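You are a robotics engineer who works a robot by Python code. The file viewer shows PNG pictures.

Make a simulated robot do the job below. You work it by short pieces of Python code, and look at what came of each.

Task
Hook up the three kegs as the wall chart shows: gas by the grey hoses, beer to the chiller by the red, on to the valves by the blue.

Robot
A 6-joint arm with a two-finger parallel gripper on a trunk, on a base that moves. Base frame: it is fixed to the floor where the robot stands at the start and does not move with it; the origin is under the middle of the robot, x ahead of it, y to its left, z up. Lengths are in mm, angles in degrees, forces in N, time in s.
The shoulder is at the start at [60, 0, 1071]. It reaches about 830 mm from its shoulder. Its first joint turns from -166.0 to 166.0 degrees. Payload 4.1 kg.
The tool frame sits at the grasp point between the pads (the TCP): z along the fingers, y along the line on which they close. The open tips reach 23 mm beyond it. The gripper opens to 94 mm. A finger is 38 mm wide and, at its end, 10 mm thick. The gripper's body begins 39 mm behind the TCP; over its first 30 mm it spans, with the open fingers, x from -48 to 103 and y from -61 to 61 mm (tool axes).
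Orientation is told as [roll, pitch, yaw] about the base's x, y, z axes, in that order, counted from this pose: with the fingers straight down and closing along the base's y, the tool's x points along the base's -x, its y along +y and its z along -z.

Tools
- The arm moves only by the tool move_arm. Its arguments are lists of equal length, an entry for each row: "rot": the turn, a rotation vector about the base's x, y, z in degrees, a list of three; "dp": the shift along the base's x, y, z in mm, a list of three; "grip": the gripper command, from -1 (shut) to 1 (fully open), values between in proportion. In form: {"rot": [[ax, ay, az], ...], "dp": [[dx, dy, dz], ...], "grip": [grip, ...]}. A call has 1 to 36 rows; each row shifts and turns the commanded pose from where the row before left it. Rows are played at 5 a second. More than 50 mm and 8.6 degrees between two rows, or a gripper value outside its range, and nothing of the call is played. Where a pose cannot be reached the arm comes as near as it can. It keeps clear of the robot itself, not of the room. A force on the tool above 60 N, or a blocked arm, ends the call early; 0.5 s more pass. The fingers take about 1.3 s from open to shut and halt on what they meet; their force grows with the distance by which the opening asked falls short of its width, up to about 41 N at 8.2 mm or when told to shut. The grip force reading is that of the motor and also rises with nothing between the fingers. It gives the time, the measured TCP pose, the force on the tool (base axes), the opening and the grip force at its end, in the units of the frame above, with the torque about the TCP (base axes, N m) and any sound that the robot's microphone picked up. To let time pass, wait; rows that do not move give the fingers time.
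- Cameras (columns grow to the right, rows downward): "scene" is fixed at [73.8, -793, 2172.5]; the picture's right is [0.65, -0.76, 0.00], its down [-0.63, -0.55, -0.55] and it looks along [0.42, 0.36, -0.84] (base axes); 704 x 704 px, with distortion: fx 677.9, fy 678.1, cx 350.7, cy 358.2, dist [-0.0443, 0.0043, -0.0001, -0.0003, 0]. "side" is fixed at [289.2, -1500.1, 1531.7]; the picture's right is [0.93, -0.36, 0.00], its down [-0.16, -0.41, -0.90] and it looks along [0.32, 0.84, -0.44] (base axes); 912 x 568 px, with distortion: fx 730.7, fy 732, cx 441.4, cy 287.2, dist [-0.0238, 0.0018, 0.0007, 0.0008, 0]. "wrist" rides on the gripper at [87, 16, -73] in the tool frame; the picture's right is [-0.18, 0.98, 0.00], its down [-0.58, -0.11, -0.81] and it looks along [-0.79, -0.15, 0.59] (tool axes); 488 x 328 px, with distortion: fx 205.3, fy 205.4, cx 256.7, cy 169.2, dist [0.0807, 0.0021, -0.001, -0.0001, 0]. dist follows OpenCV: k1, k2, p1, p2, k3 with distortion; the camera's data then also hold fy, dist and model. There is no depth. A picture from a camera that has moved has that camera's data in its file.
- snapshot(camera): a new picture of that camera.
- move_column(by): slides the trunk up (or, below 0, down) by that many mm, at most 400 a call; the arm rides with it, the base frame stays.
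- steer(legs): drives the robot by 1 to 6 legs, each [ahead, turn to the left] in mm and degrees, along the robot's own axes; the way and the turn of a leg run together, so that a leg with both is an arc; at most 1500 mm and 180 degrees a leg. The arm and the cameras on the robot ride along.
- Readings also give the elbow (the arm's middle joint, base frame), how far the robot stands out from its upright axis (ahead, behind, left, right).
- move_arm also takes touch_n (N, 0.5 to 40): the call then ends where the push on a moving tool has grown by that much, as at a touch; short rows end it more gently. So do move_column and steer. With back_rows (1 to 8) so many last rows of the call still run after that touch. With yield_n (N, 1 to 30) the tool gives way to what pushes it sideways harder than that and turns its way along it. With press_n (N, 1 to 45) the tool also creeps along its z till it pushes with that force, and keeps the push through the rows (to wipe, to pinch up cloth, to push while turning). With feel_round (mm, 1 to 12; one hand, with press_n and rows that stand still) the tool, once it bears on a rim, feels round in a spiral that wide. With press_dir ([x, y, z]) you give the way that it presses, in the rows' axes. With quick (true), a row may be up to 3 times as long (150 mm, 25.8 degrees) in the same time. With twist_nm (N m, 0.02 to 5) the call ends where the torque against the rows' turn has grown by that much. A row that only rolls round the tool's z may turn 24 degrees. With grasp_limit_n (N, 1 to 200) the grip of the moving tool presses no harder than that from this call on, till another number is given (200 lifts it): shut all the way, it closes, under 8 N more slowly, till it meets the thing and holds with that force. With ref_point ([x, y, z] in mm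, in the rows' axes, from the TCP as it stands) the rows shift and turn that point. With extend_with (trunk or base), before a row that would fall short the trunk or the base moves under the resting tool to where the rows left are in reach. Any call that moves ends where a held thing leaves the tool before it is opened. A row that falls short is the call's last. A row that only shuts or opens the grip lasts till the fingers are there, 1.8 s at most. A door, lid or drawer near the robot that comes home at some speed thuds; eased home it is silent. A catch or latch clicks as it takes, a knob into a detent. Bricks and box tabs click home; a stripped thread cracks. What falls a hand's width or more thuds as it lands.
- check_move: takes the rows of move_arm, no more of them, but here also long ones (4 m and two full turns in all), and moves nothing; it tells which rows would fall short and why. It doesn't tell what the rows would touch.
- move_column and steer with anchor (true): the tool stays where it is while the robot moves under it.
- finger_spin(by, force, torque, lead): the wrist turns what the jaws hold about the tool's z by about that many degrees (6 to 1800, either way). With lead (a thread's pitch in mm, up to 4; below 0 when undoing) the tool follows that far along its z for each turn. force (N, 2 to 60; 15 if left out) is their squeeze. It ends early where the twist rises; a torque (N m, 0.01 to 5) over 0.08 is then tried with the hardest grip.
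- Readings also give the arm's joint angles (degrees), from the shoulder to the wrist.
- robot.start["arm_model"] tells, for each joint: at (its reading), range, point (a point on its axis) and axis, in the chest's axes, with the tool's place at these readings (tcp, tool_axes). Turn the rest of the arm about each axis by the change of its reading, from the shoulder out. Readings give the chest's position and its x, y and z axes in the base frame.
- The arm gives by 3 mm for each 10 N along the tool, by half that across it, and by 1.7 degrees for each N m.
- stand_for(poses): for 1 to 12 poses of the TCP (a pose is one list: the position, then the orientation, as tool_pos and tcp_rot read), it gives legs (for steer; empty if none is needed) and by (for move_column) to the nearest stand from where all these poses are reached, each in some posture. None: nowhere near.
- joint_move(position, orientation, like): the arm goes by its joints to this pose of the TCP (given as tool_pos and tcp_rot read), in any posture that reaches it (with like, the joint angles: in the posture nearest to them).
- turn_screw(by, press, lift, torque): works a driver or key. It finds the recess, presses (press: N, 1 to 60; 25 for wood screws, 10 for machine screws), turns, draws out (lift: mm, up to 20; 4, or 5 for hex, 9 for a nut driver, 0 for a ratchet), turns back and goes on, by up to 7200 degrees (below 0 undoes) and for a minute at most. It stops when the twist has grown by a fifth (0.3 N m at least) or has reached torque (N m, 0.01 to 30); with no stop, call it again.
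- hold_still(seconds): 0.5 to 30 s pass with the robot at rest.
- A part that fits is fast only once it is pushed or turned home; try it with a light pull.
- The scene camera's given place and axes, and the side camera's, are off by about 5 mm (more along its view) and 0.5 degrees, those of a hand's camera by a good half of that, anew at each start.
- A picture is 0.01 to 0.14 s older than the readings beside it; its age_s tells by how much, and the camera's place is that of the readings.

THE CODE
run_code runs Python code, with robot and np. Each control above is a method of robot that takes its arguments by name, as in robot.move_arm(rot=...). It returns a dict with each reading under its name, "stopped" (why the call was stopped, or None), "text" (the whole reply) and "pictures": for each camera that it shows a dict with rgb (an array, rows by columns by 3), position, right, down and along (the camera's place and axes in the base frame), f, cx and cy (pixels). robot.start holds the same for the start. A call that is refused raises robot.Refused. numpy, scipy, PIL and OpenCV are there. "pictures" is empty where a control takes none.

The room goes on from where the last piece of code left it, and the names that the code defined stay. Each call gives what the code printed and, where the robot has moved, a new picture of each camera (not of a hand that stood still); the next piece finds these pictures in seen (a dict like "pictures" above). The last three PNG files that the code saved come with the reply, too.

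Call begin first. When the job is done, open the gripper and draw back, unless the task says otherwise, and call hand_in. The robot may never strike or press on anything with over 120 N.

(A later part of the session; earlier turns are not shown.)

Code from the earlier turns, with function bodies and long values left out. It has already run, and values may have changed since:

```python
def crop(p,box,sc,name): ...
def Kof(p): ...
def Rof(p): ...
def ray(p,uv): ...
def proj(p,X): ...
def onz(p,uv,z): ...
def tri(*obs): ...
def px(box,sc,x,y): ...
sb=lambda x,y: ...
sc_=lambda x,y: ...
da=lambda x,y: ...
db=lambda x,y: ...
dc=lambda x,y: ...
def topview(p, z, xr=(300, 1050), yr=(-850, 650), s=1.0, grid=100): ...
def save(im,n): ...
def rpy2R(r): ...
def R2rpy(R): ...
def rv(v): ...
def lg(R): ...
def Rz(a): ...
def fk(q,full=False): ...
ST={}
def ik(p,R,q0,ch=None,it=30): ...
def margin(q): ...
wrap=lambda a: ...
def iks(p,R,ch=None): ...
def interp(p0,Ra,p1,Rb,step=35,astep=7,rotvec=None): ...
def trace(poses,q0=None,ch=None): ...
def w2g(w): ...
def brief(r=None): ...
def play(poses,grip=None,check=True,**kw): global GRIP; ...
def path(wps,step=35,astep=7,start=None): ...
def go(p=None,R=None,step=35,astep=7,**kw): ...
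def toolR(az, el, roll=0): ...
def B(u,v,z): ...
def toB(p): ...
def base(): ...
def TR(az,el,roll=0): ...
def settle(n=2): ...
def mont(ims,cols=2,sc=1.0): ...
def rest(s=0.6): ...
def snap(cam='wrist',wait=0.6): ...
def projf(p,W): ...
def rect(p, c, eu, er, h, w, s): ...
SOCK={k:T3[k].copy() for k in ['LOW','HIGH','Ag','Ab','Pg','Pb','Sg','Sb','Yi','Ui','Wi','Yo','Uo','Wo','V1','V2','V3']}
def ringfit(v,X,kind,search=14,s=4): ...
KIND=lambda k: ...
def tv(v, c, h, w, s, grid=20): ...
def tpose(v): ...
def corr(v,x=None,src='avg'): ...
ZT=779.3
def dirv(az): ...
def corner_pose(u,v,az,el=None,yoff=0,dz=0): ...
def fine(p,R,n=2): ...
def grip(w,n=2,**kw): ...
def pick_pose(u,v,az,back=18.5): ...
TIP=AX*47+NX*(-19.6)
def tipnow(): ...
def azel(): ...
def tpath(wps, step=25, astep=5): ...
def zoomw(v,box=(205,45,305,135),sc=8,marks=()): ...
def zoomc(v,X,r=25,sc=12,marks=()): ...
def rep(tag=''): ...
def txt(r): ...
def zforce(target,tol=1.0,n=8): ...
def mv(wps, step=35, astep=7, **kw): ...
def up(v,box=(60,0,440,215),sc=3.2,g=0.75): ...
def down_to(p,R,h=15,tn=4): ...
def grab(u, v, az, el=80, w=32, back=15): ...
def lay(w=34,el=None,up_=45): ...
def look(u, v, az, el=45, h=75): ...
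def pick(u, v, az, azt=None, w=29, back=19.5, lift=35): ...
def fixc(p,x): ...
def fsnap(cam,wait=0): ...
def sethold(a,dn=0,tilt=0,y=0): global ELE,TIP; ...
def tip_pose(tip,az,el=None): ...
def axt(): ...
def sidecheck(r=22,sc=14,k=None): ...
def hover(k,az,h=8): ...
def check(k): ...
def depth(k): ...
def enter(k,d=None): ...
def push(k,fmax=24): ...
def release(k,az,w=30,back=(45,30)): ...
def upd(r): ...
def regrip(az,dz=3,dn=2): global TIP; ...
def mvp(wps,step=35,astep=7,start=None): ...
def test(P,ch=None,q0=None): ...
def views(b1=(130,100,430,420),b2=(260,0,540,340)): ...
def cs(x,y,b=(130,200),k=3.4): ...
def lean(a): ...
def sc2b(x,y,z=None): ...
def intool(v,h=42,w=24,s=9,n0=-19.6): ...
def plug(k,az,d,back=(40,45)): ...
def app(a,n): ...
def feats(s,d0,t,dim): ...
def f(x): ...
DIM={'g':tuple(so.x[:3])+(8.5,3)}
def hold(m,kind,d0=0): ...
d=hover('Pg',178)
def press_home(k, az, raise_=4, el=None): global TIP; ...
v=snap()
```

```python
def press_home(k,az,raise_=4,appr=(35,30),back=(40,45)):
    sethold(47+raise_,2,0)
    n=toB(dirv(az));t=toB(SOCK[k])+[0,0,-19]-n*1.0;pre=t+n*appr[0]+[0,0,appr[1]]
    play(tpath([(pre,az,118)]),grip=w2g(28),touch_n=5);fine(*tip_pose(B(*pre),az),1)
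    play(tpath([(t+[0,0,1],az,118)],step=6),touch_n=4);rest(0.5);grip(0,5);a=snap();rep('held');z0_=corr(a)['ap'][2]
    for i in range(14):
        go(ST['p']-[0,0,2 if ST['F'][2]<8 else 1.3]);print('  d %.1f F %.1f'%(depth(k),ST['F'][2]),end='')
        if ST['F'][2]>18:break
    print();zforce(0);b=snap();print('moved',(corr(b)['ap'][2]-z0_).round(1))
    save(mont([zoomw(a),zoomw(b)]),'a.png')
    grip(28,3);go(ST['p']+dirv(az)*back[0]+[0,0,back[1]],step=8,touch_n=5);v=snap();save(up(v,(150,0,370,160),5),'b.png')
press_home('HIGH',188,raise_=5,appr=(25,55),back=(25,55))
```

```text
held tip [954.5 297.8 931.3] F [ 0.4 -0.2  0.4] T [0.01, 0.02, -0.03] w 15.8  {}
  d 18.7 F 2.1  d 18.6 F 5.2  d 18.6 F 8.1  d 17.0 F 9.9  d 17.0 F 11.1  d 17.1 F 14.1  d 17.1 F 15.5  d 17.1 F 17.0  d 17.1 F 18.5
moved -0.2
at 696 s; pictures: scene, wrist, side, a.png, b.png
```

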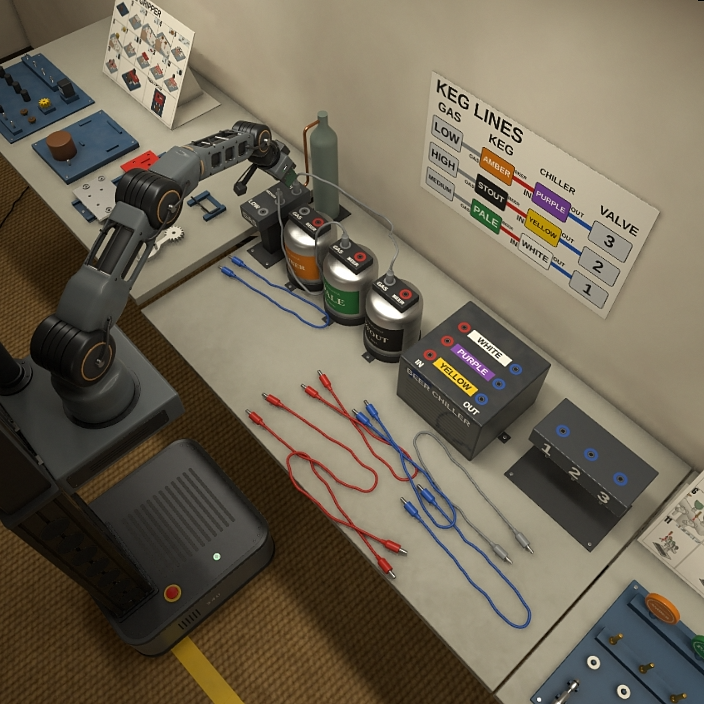

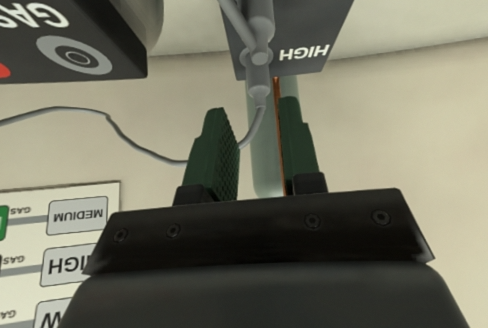

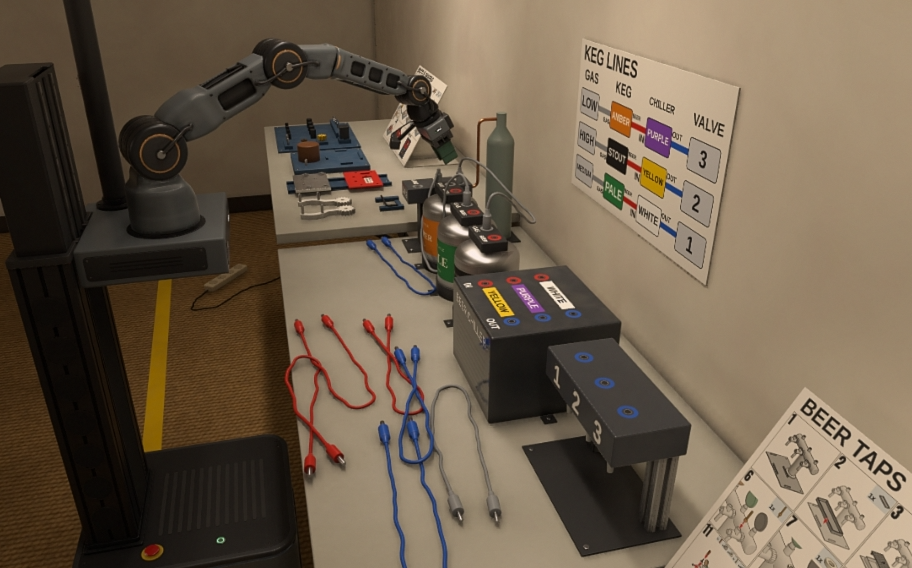

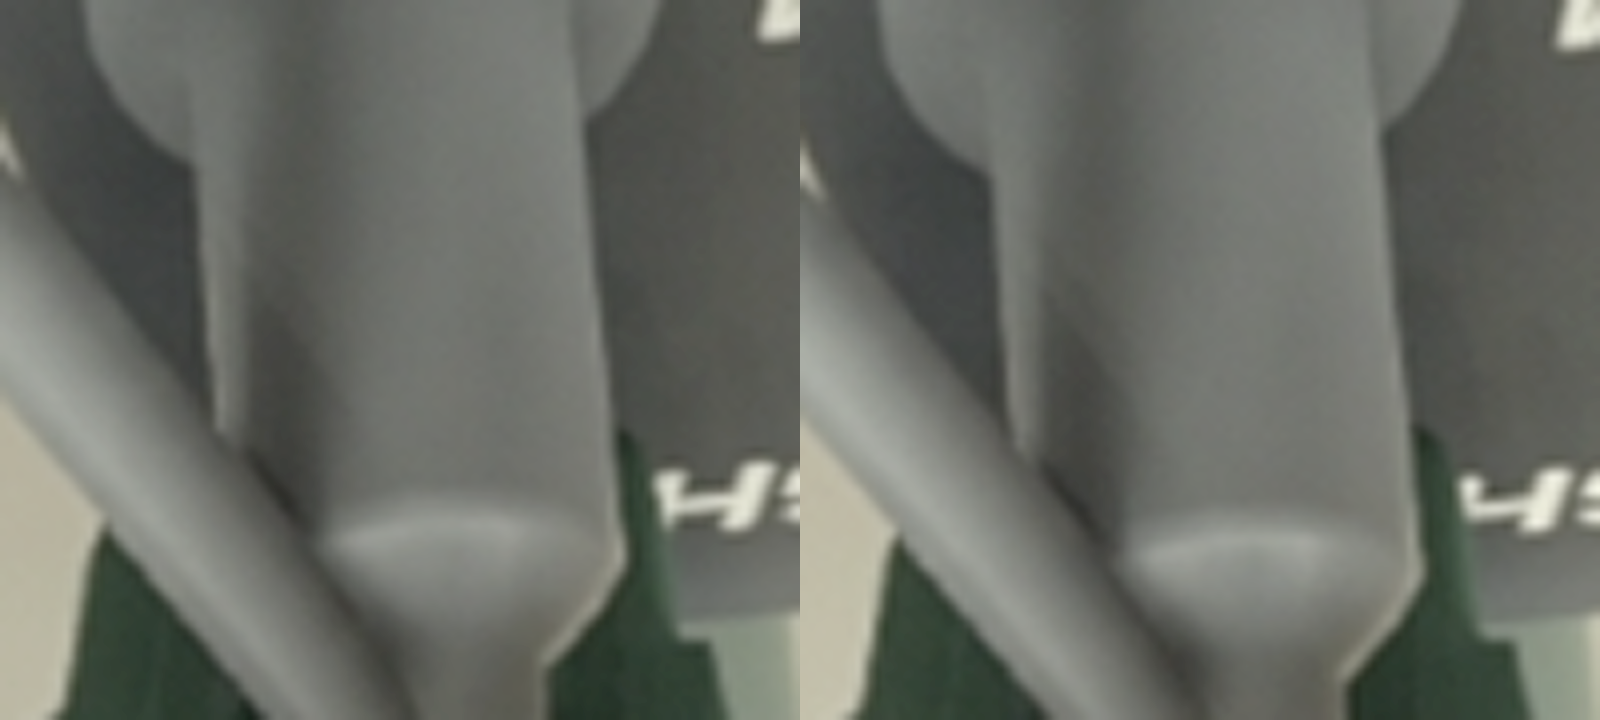

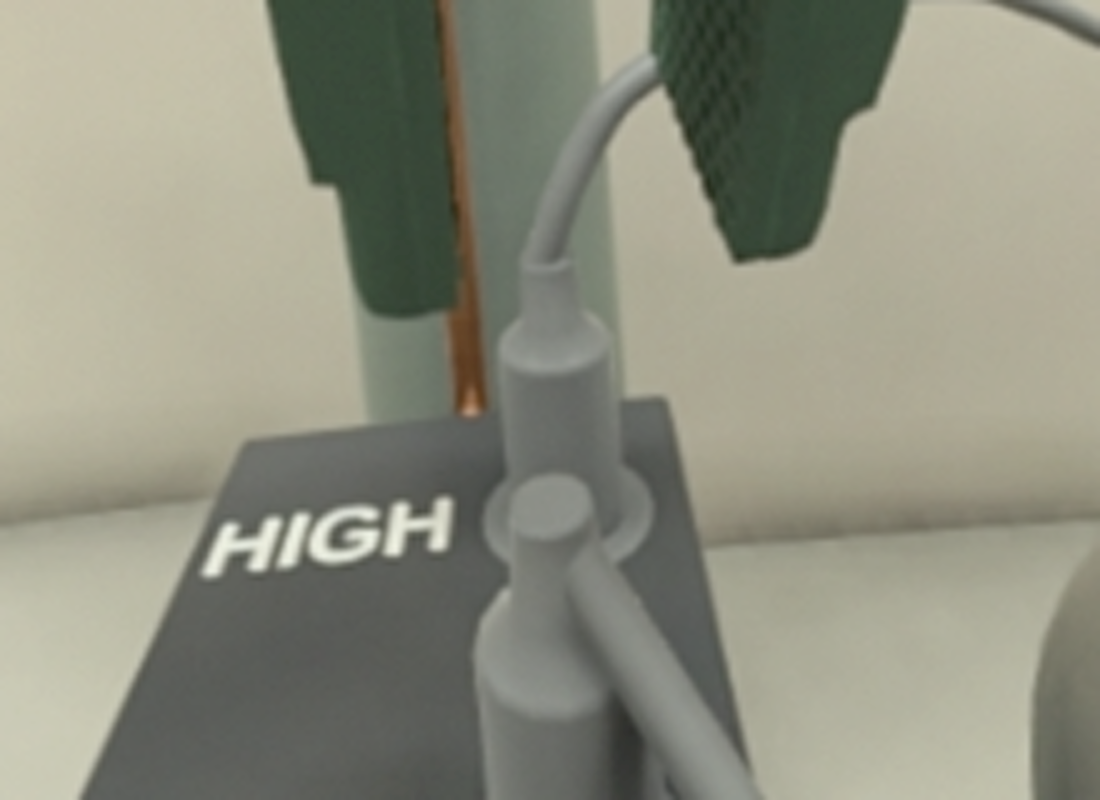

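```python
def shift_base(v1,u1=198,ub=90):
    b=base()
    upd(robot.steer(legs=[[float(ub-b[0]),0]]));b=base()
    dv=v1-b[1];s=1 if dv>0 else -1
    upd(robot.steer(legs=[[0,float(90*s-b[2])]]));b=base()
    upd(robot.steer(legs=[[float(abs(v1-b[1])),0]]));b=base()
    upd(robot.steer(legs=[[0,float(-b[2])]]));b=base()
    upd(robot.steer(legs=[[float(u1-b[0]),0]]));rest();print(base(),ST['stopped'])
mv([((800,280,1130),185,110),((560,100,1180),180,90)])
shift_base(-100)
```

```text
[ 198.9 -101.1   -0.1] None
at 713 s; pictures: scene, wrist, side
```

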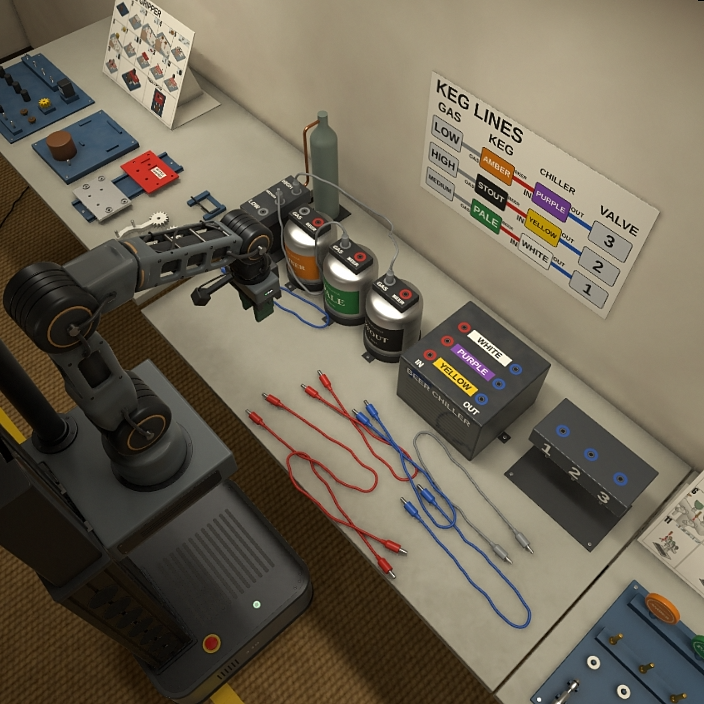

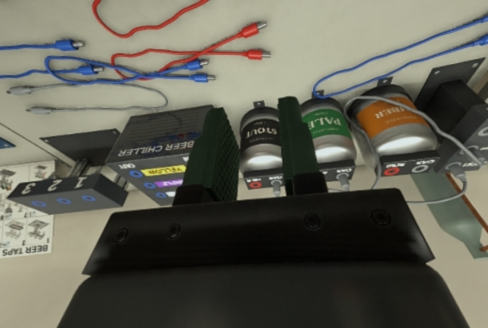

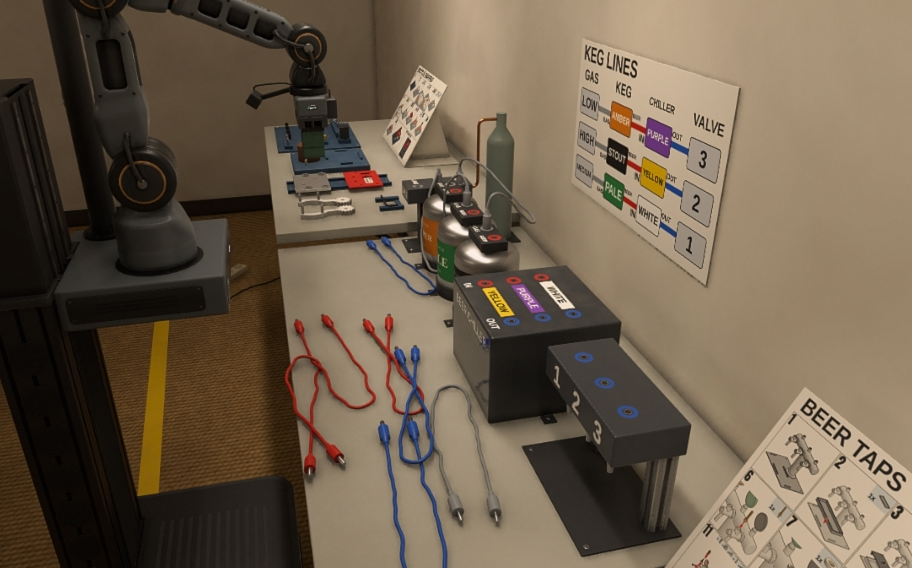

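```python
mv([((620,-200,1000),240,70),((670,-290,890),270,38)],grip=1);v1=corr(snap())
mv([((680,-400,890),270,38)]);v2=corr(snap())
mv([((665,-500,890),275,38)]);v3=corr(snap())
mv([((540,-380,890),270,38)]);v4=corr(snap())
mv([((530,-210,880),270,38)]);v5=corr(snap())
zz=ZT+4
save(mont([tv(v1,(680,-320,zz),75,75,5,50),tv(v2,(690,-430,zz),75,75,5,50)]),'a.png')
save(mont([tv(v3,(680,-530,zz),75,75,5,50),tv(v4,(530,-410,zz),75,75,5,50)]),'b.png')
save(tv(v5,(530,-240,zz),75,75,6,50),'c.png')
```

```text
at 725 s; pictures: scene, wrist, side, a.png, b.png, c.png
```

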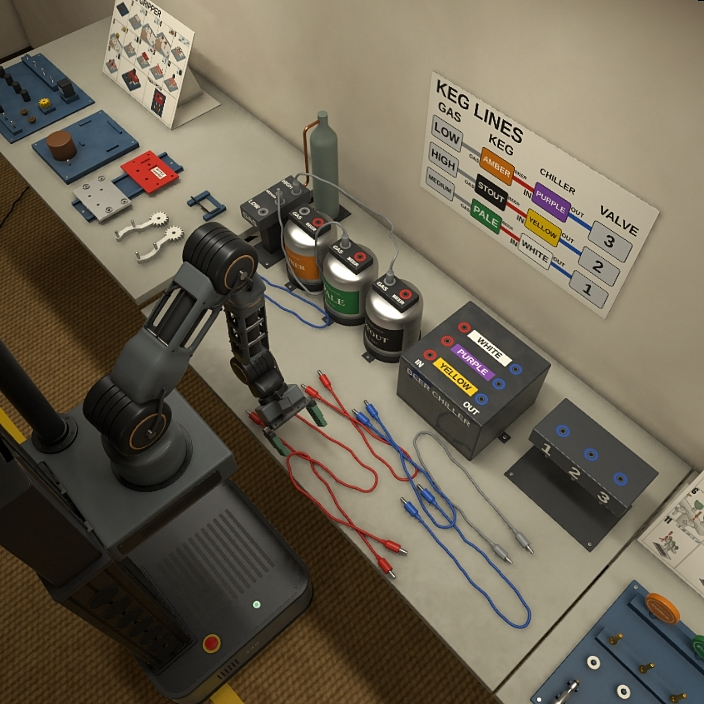

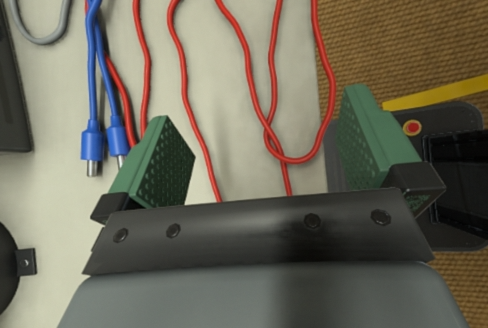

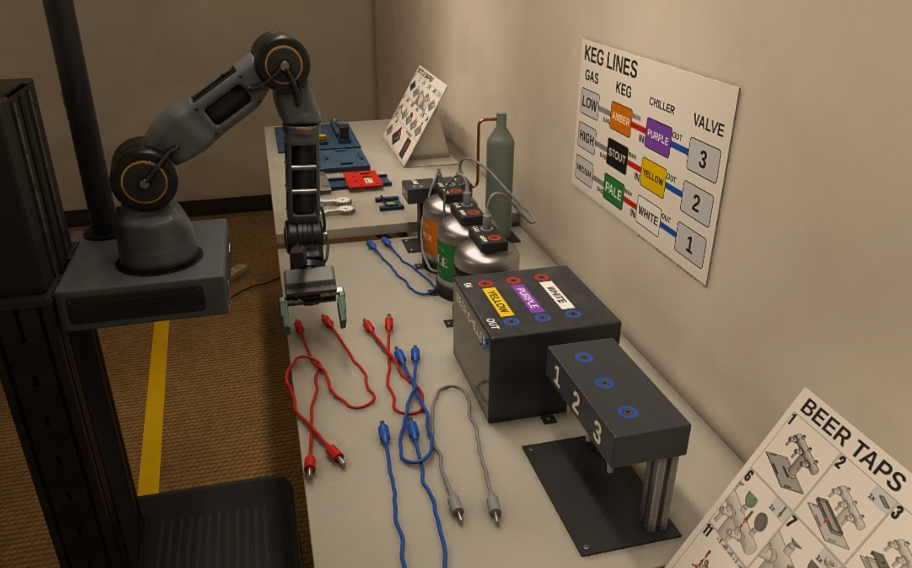

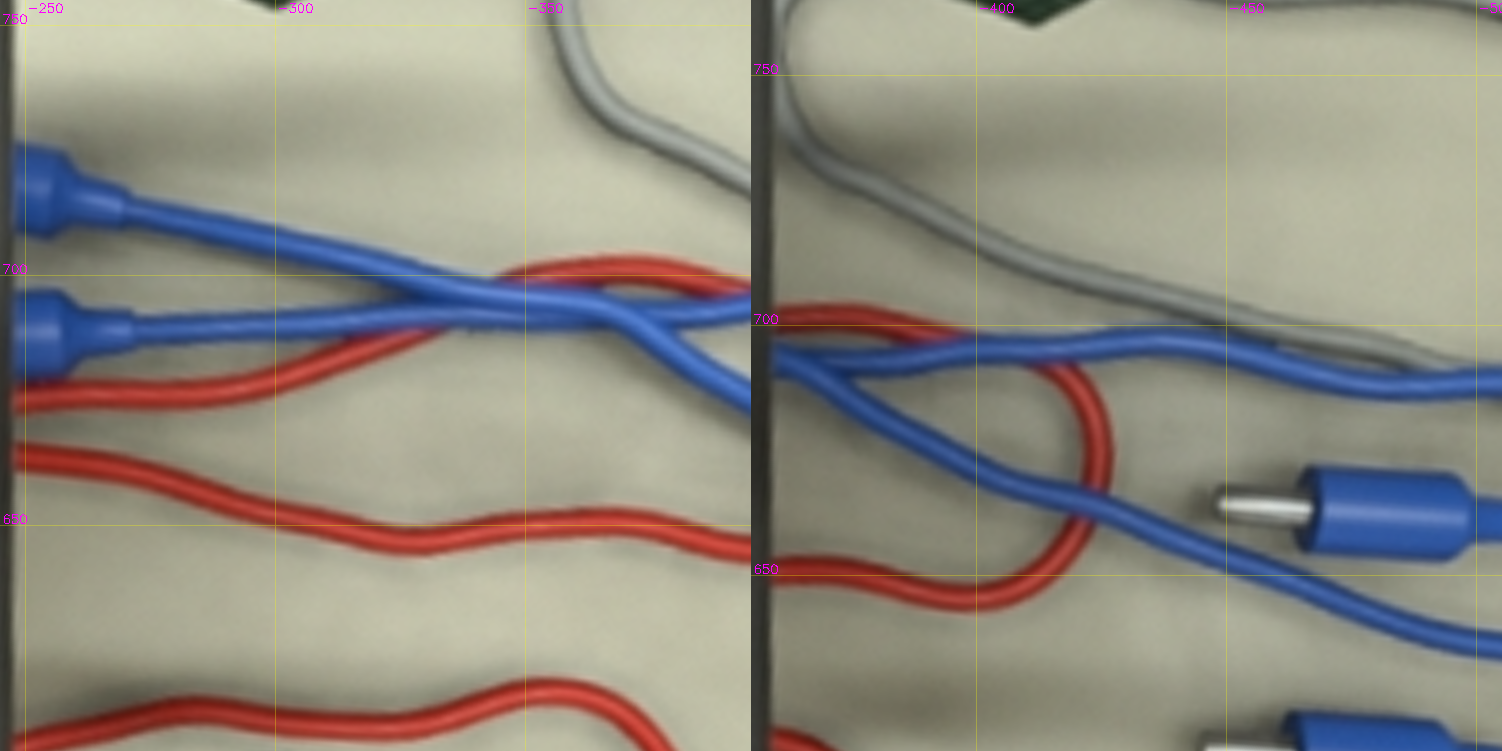

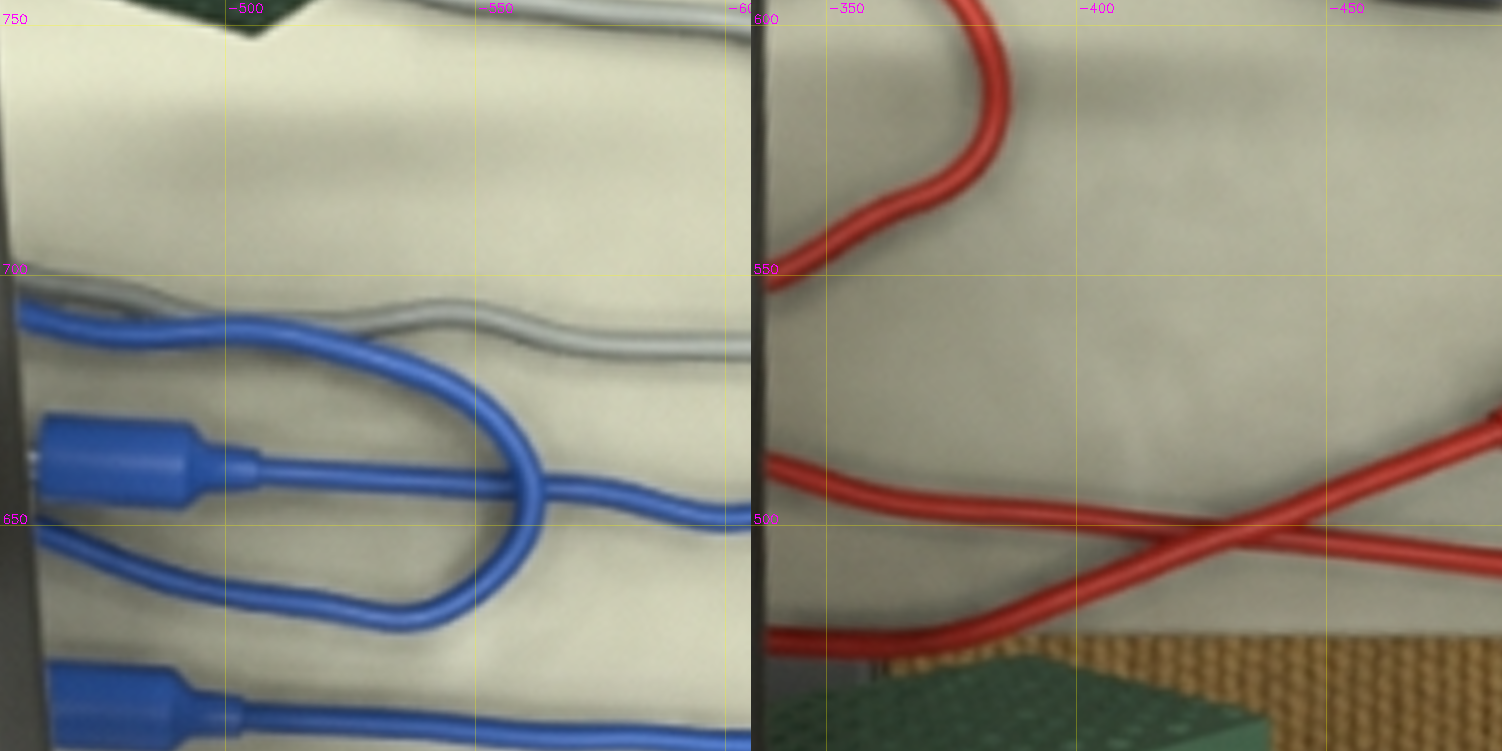

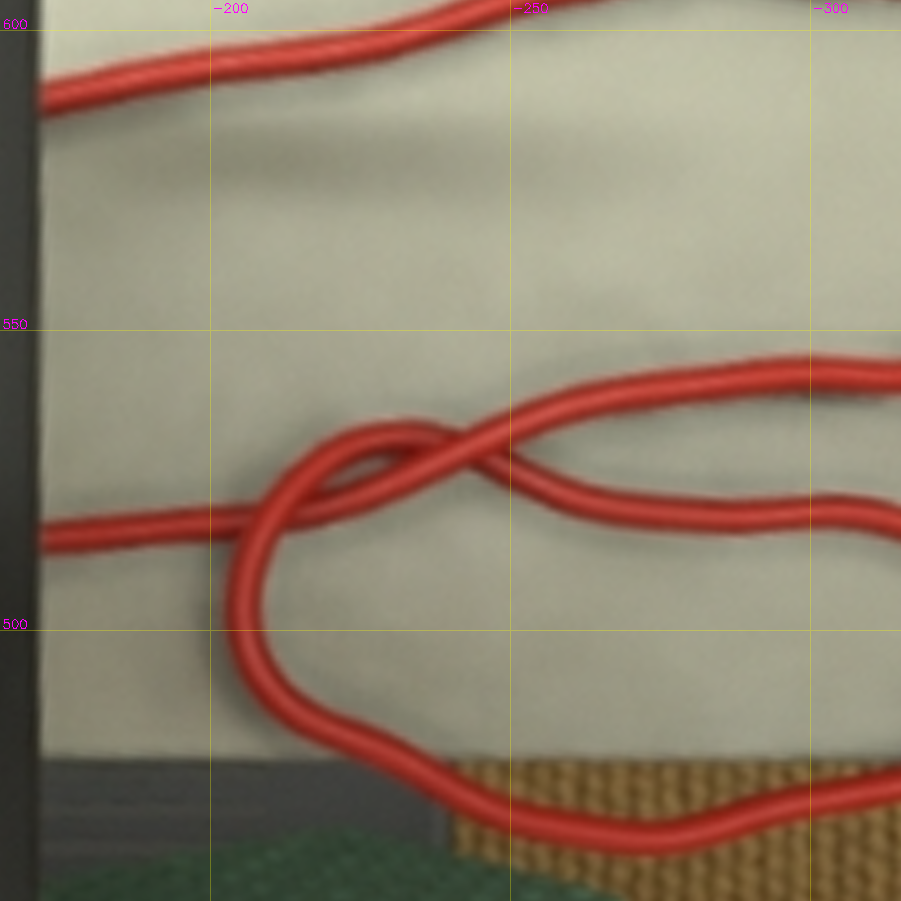

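```python
R=TR(180,108);c=B(741,-361,ZT+1.3);p=c-R@np.array([19,0,23.])
mv([((640,-300,950),220,80),((700,-361,900),180,108),(toB(p)+[0,0,30],180,108)],grip=w2g(22));fine(p+[0,0,25],R);w=corr(snap());save(tv(w,(750,-361,ZT+3),40,40,8,10),'a.png')
```

```text
at 732 s; pictures: scene, wrist, side, a.png
```

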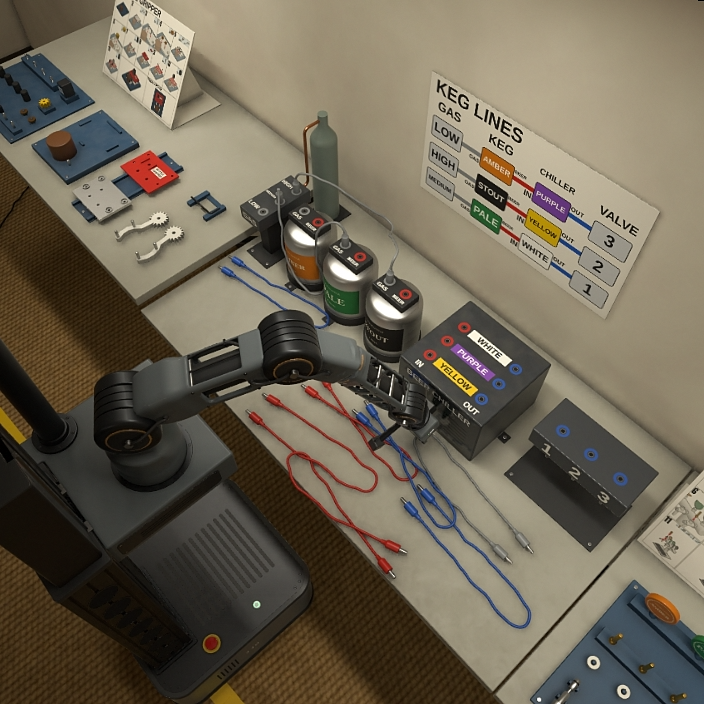

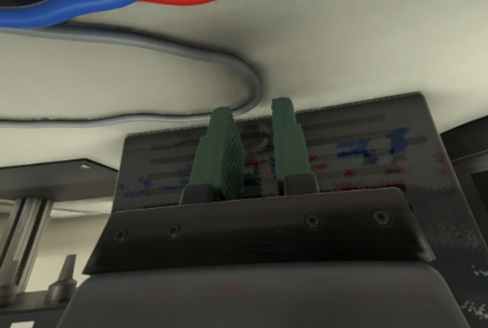

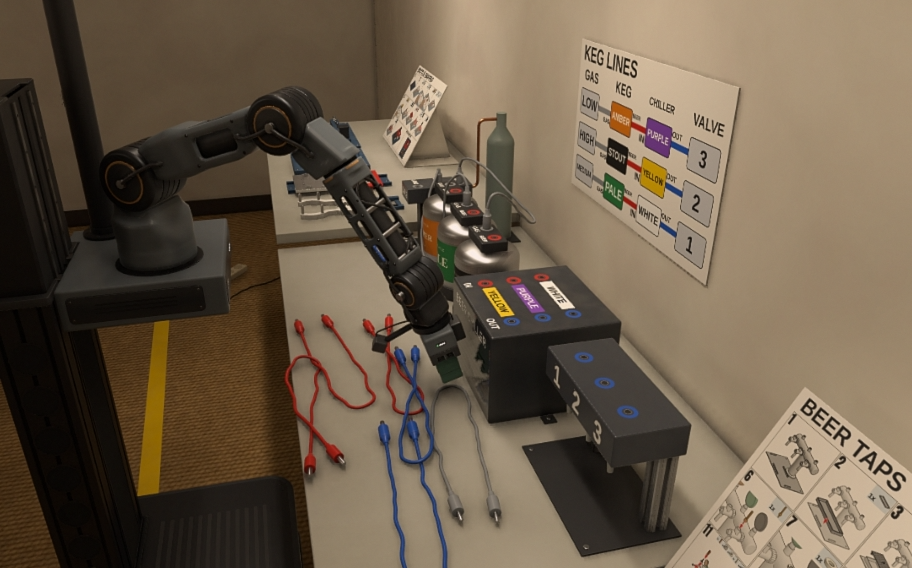

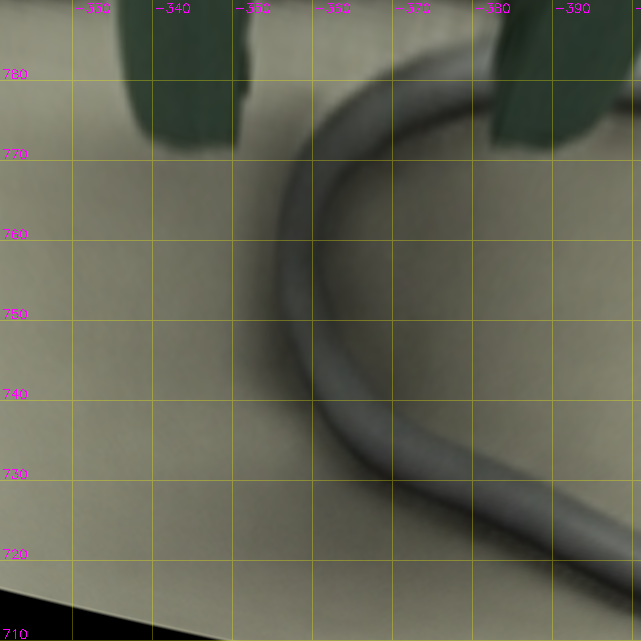

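```python
c=B(749,-360,ZT+1.0);p=c-R@np.array([19,0,23.])
go(p+[0,0,14],R,grip=w2g(16));go(p,R,step=3,touch_n=3);grip(0,4);brief()
t=toB(ST['p'])
mv([(t+[0,20,12],180,108),(t+[0,110,30],180,108),((735,-240,960),180,104),((700,-230,1080),180,98)],step=15,touch_n=5);views((300,280,580,620),(320,130,560,568))
```

```text
t 736.3 p [ 708.6 -450.5  806.7] rpy [0.1, -18.2, -7.3] F [-0.3 -0.5  0.2] w 5.2 41.1 q [ 30.   66.7  80.3  28.1  19.2 -55.5] stop: None
at 752 s; pictures: scene, wrist, side, b.png, c.png
```

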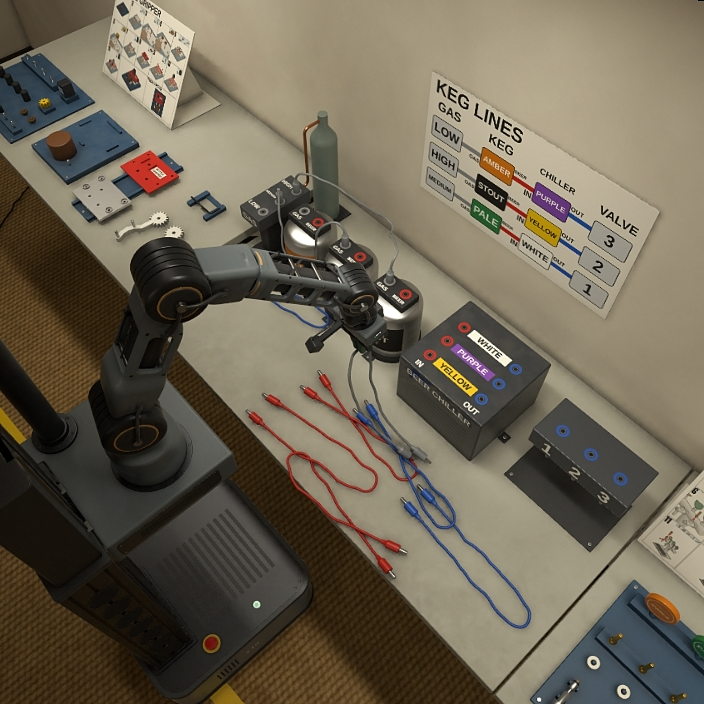

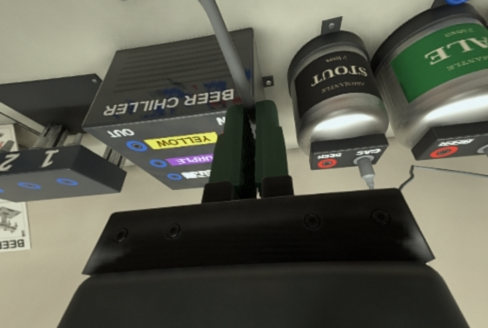

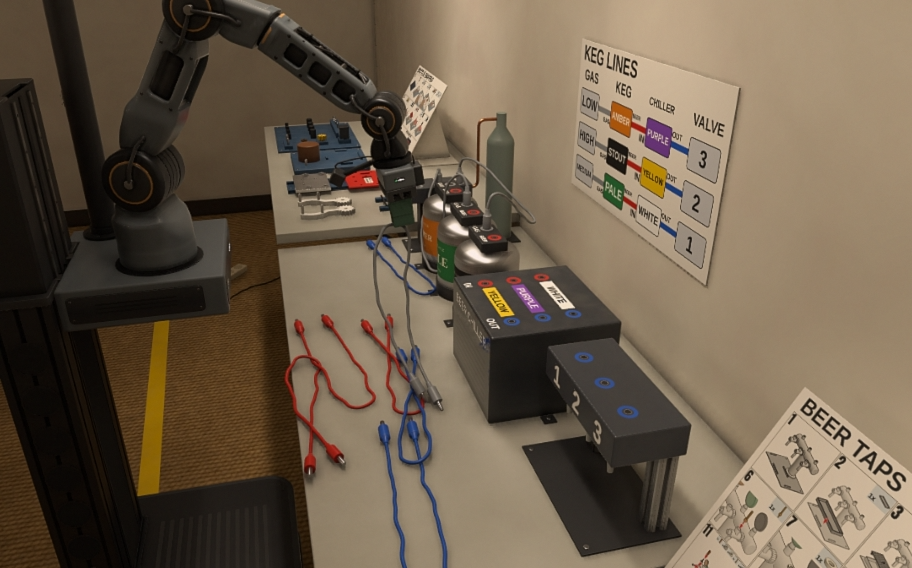

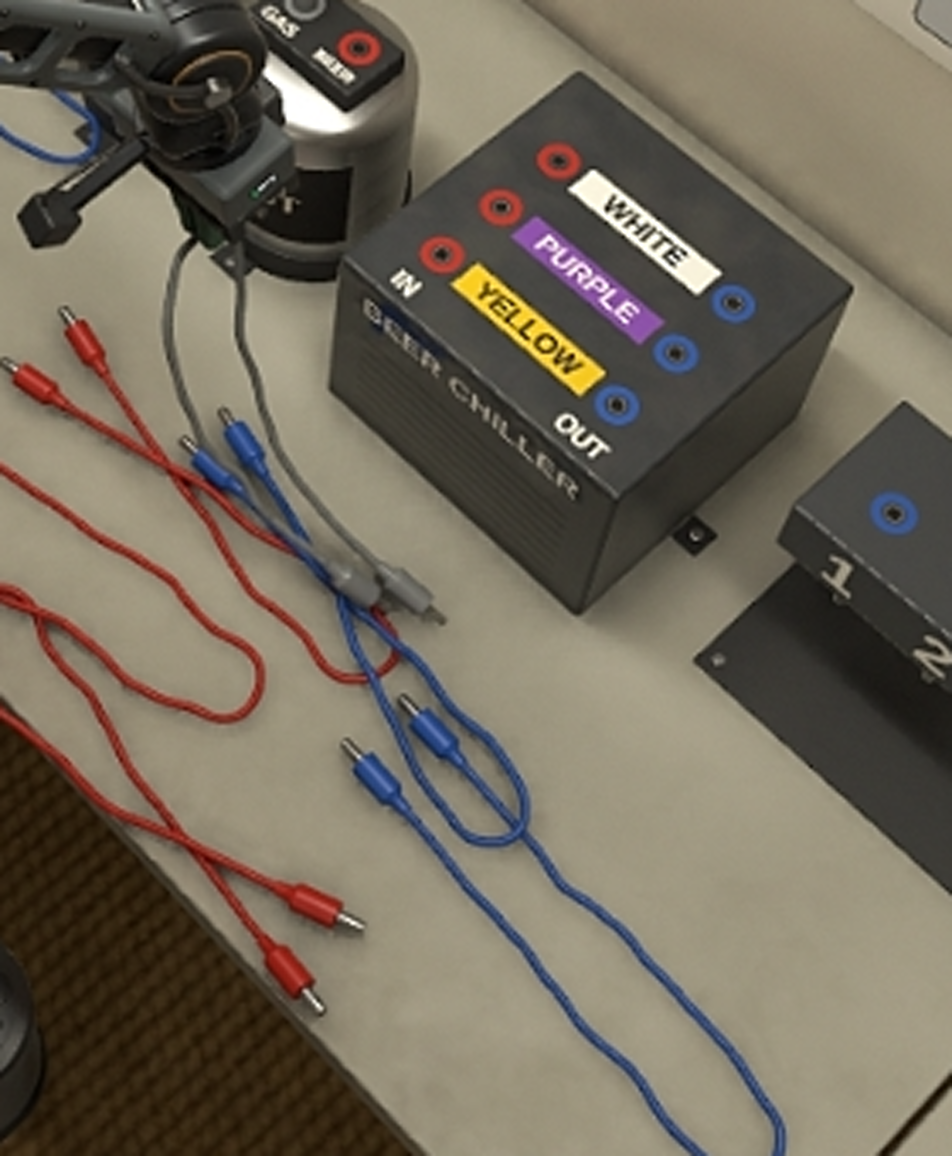

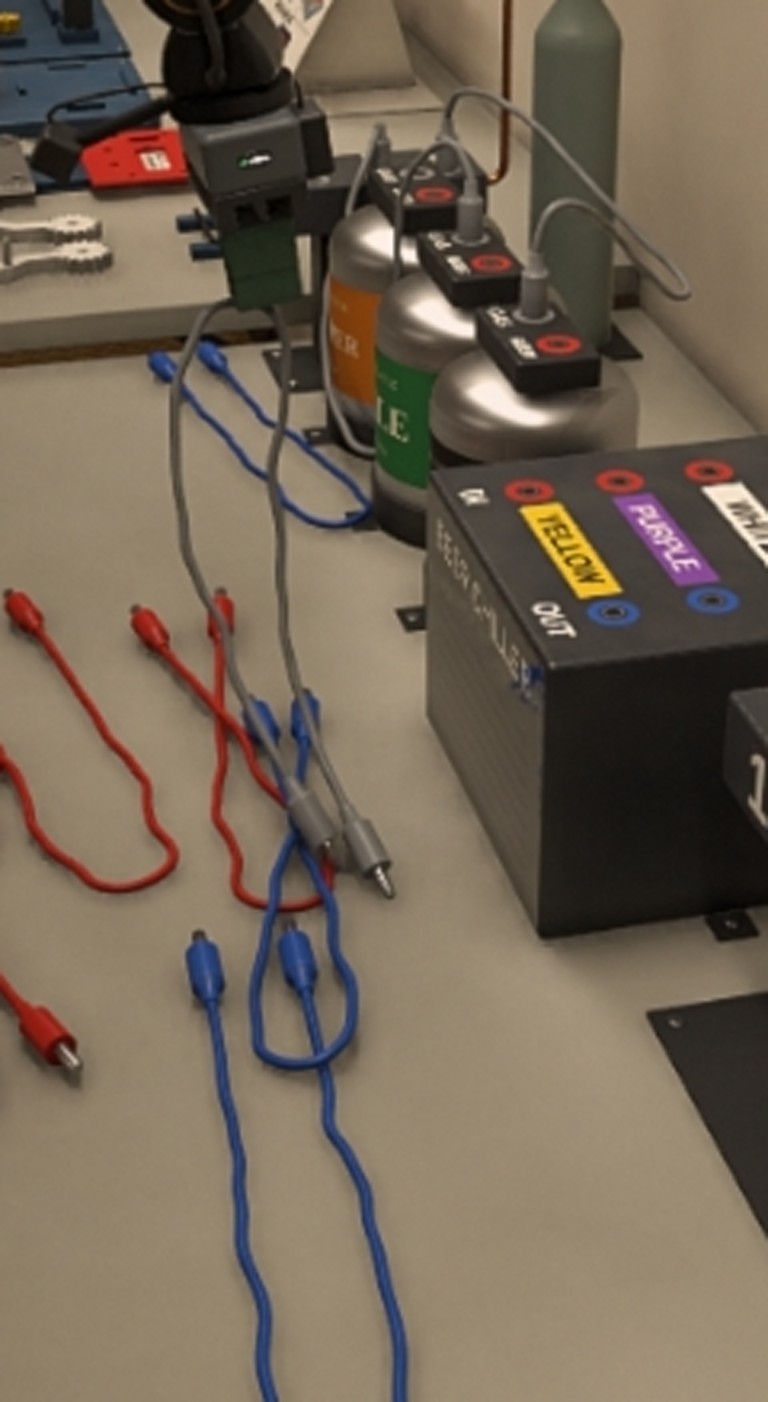

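```python
import inspect
print(DIM,KIND)
brief()
```

```text
{'g': (np.float64(47.12525254998323), np.float64(28.082362296540023), np.float64(13.776585490446456), 8.5, 3)} <function <lambda> at 0x7fe71da6a0c0>
t 752.2 p [ 667.4 -313.2 1081.5] rpy [-0.4, -8.3, -6.7] F [ 0.5  0.4 -1.3] w 5.1 40.6 q [ 16.9  20.5 106.2   2.9  45.4 -19.2] stop: None
at 752 s; pictures: none, as the robot has not moved
```

```python
mv([((700,-230,1215),180,98)],step=15,touch_n=6);brief();views()
```

```text
t 757.9 p [ 665.9 -314.5 1214.5] rpy [0.0, -8.0, -7.3] F [-0.5 -0.3 -1.3] w 5.1 40.5 q [ 17.2  12.2  93.5   2.5  66.7 -18. ] stop: None
at 760 s; pictures: scene, wrist, side, b.png, c.png
```

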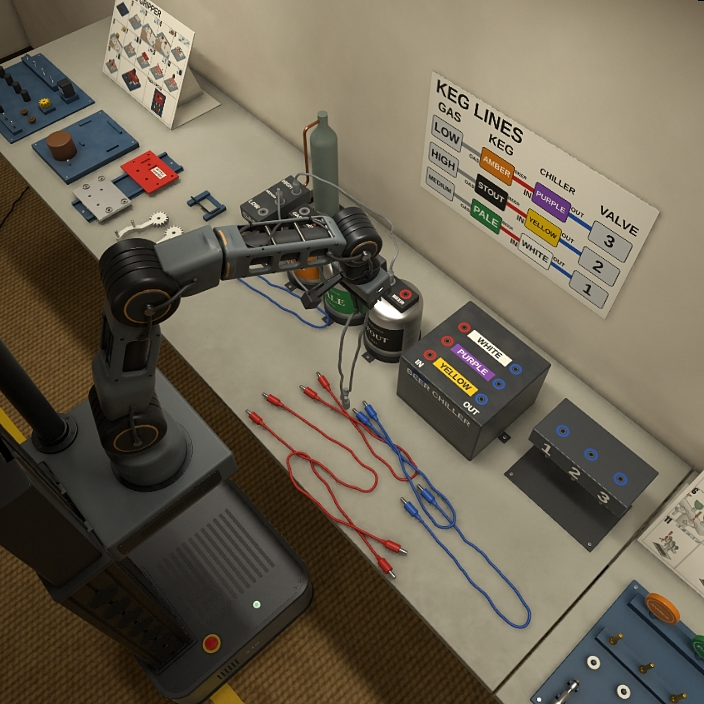

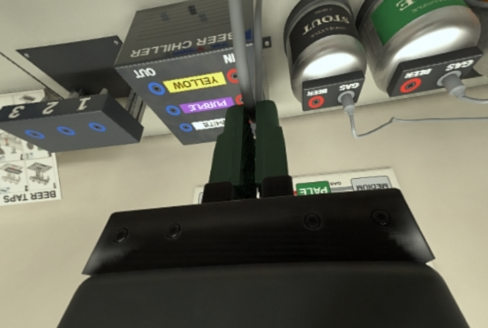

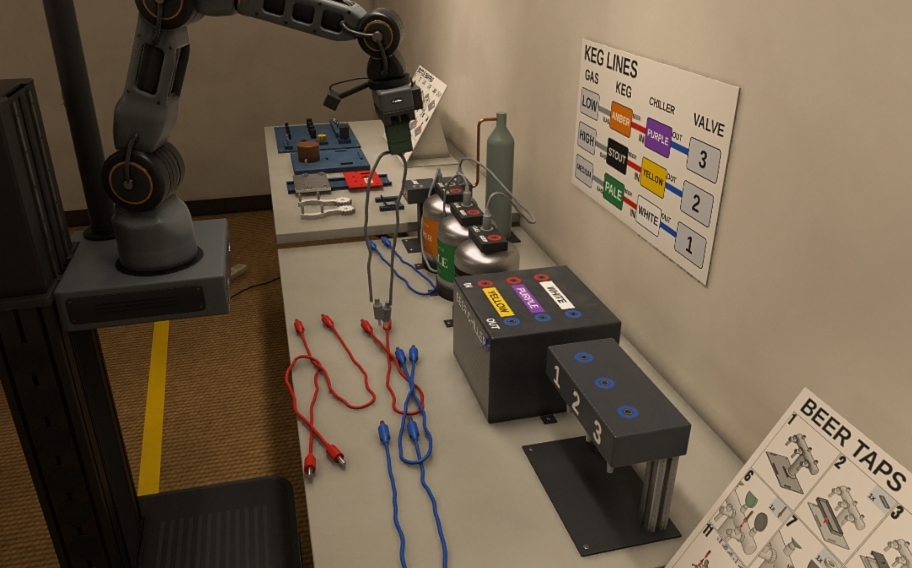

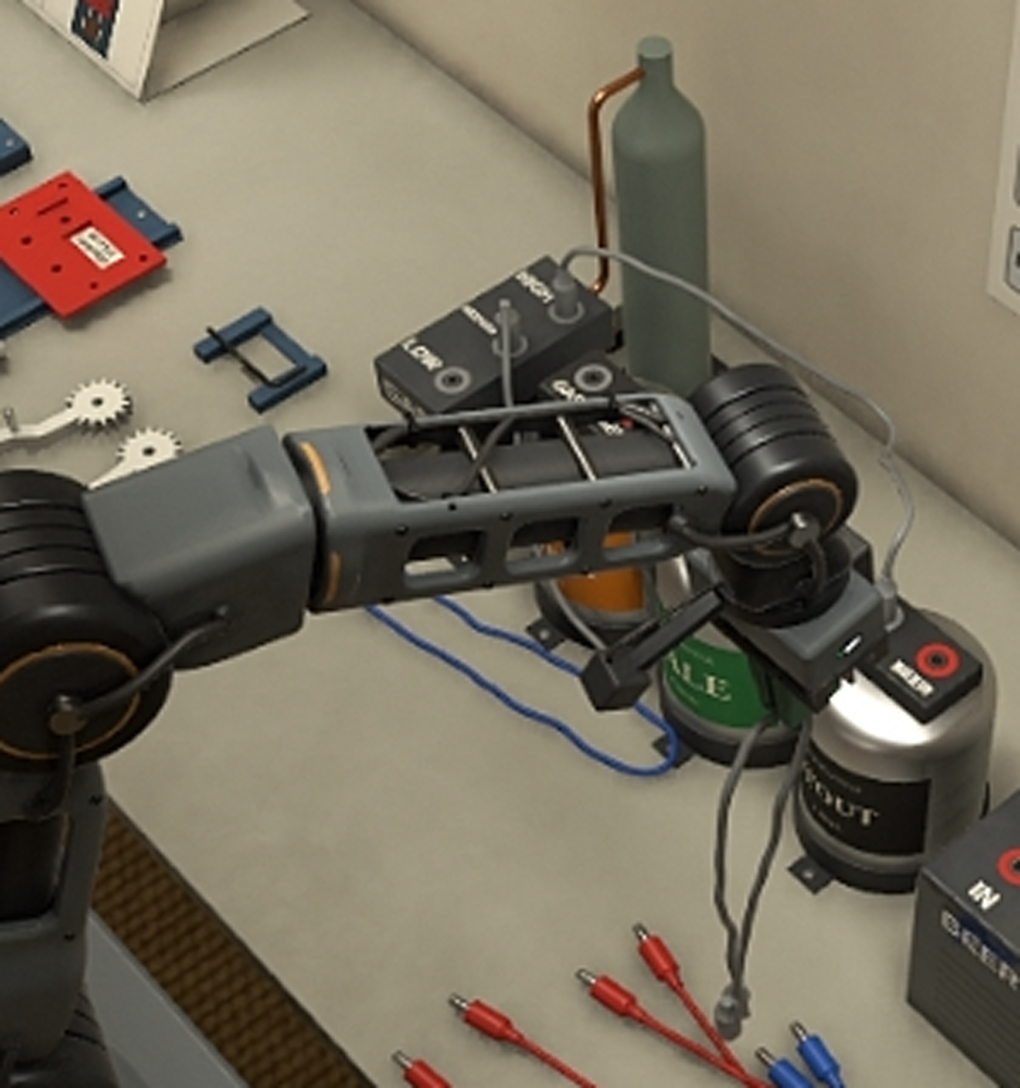

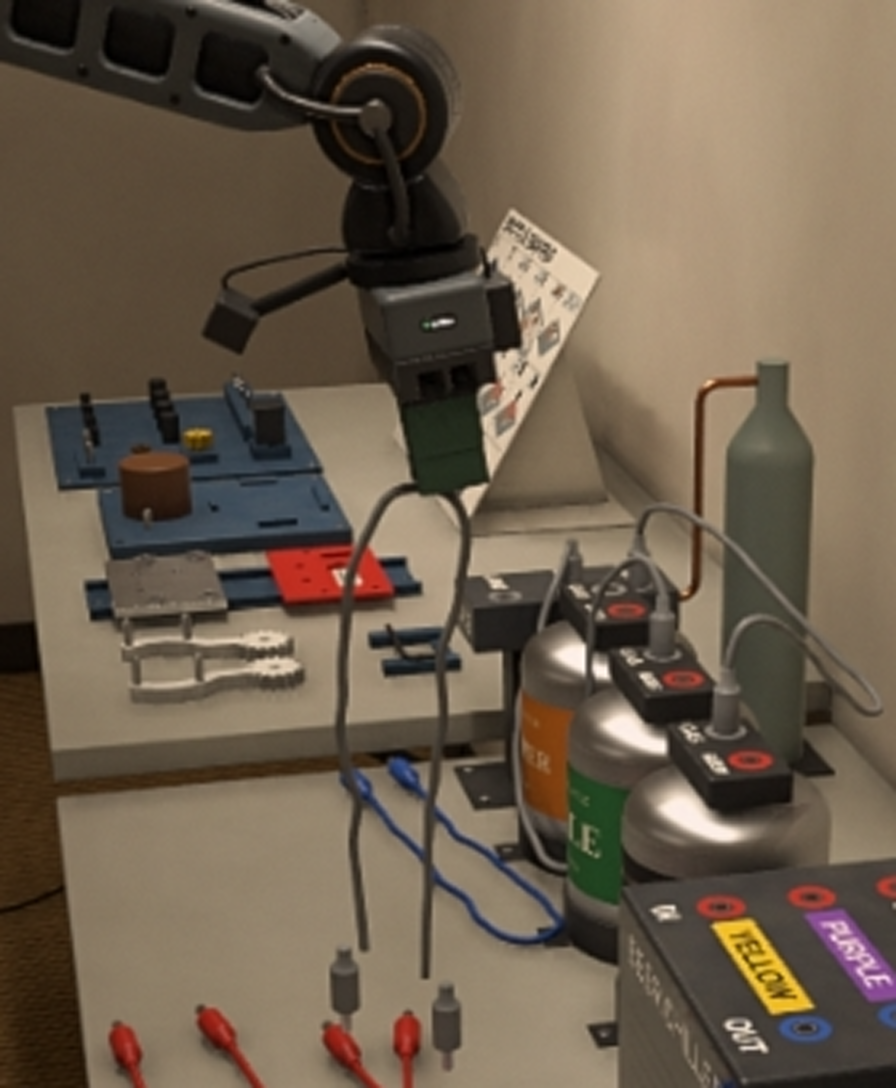

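```python
mv([((650,-100,1215),180,98),((640,40,1215),180,98)],step=15,touch_n=6);rest(3);brief();views()
```

```text
t 778.6 p [ 640.3  -40.4 1214.3] rpy [0.1, -7.6, -7.2] F [ 0.5  0.5 -1.1] w 4.7 40.8 q [-21.4   2.9 104.8  -2.8  65.2  22.5] stop: None
at 779 s; pictures: scene, wrist, side, b.png, c.png
```

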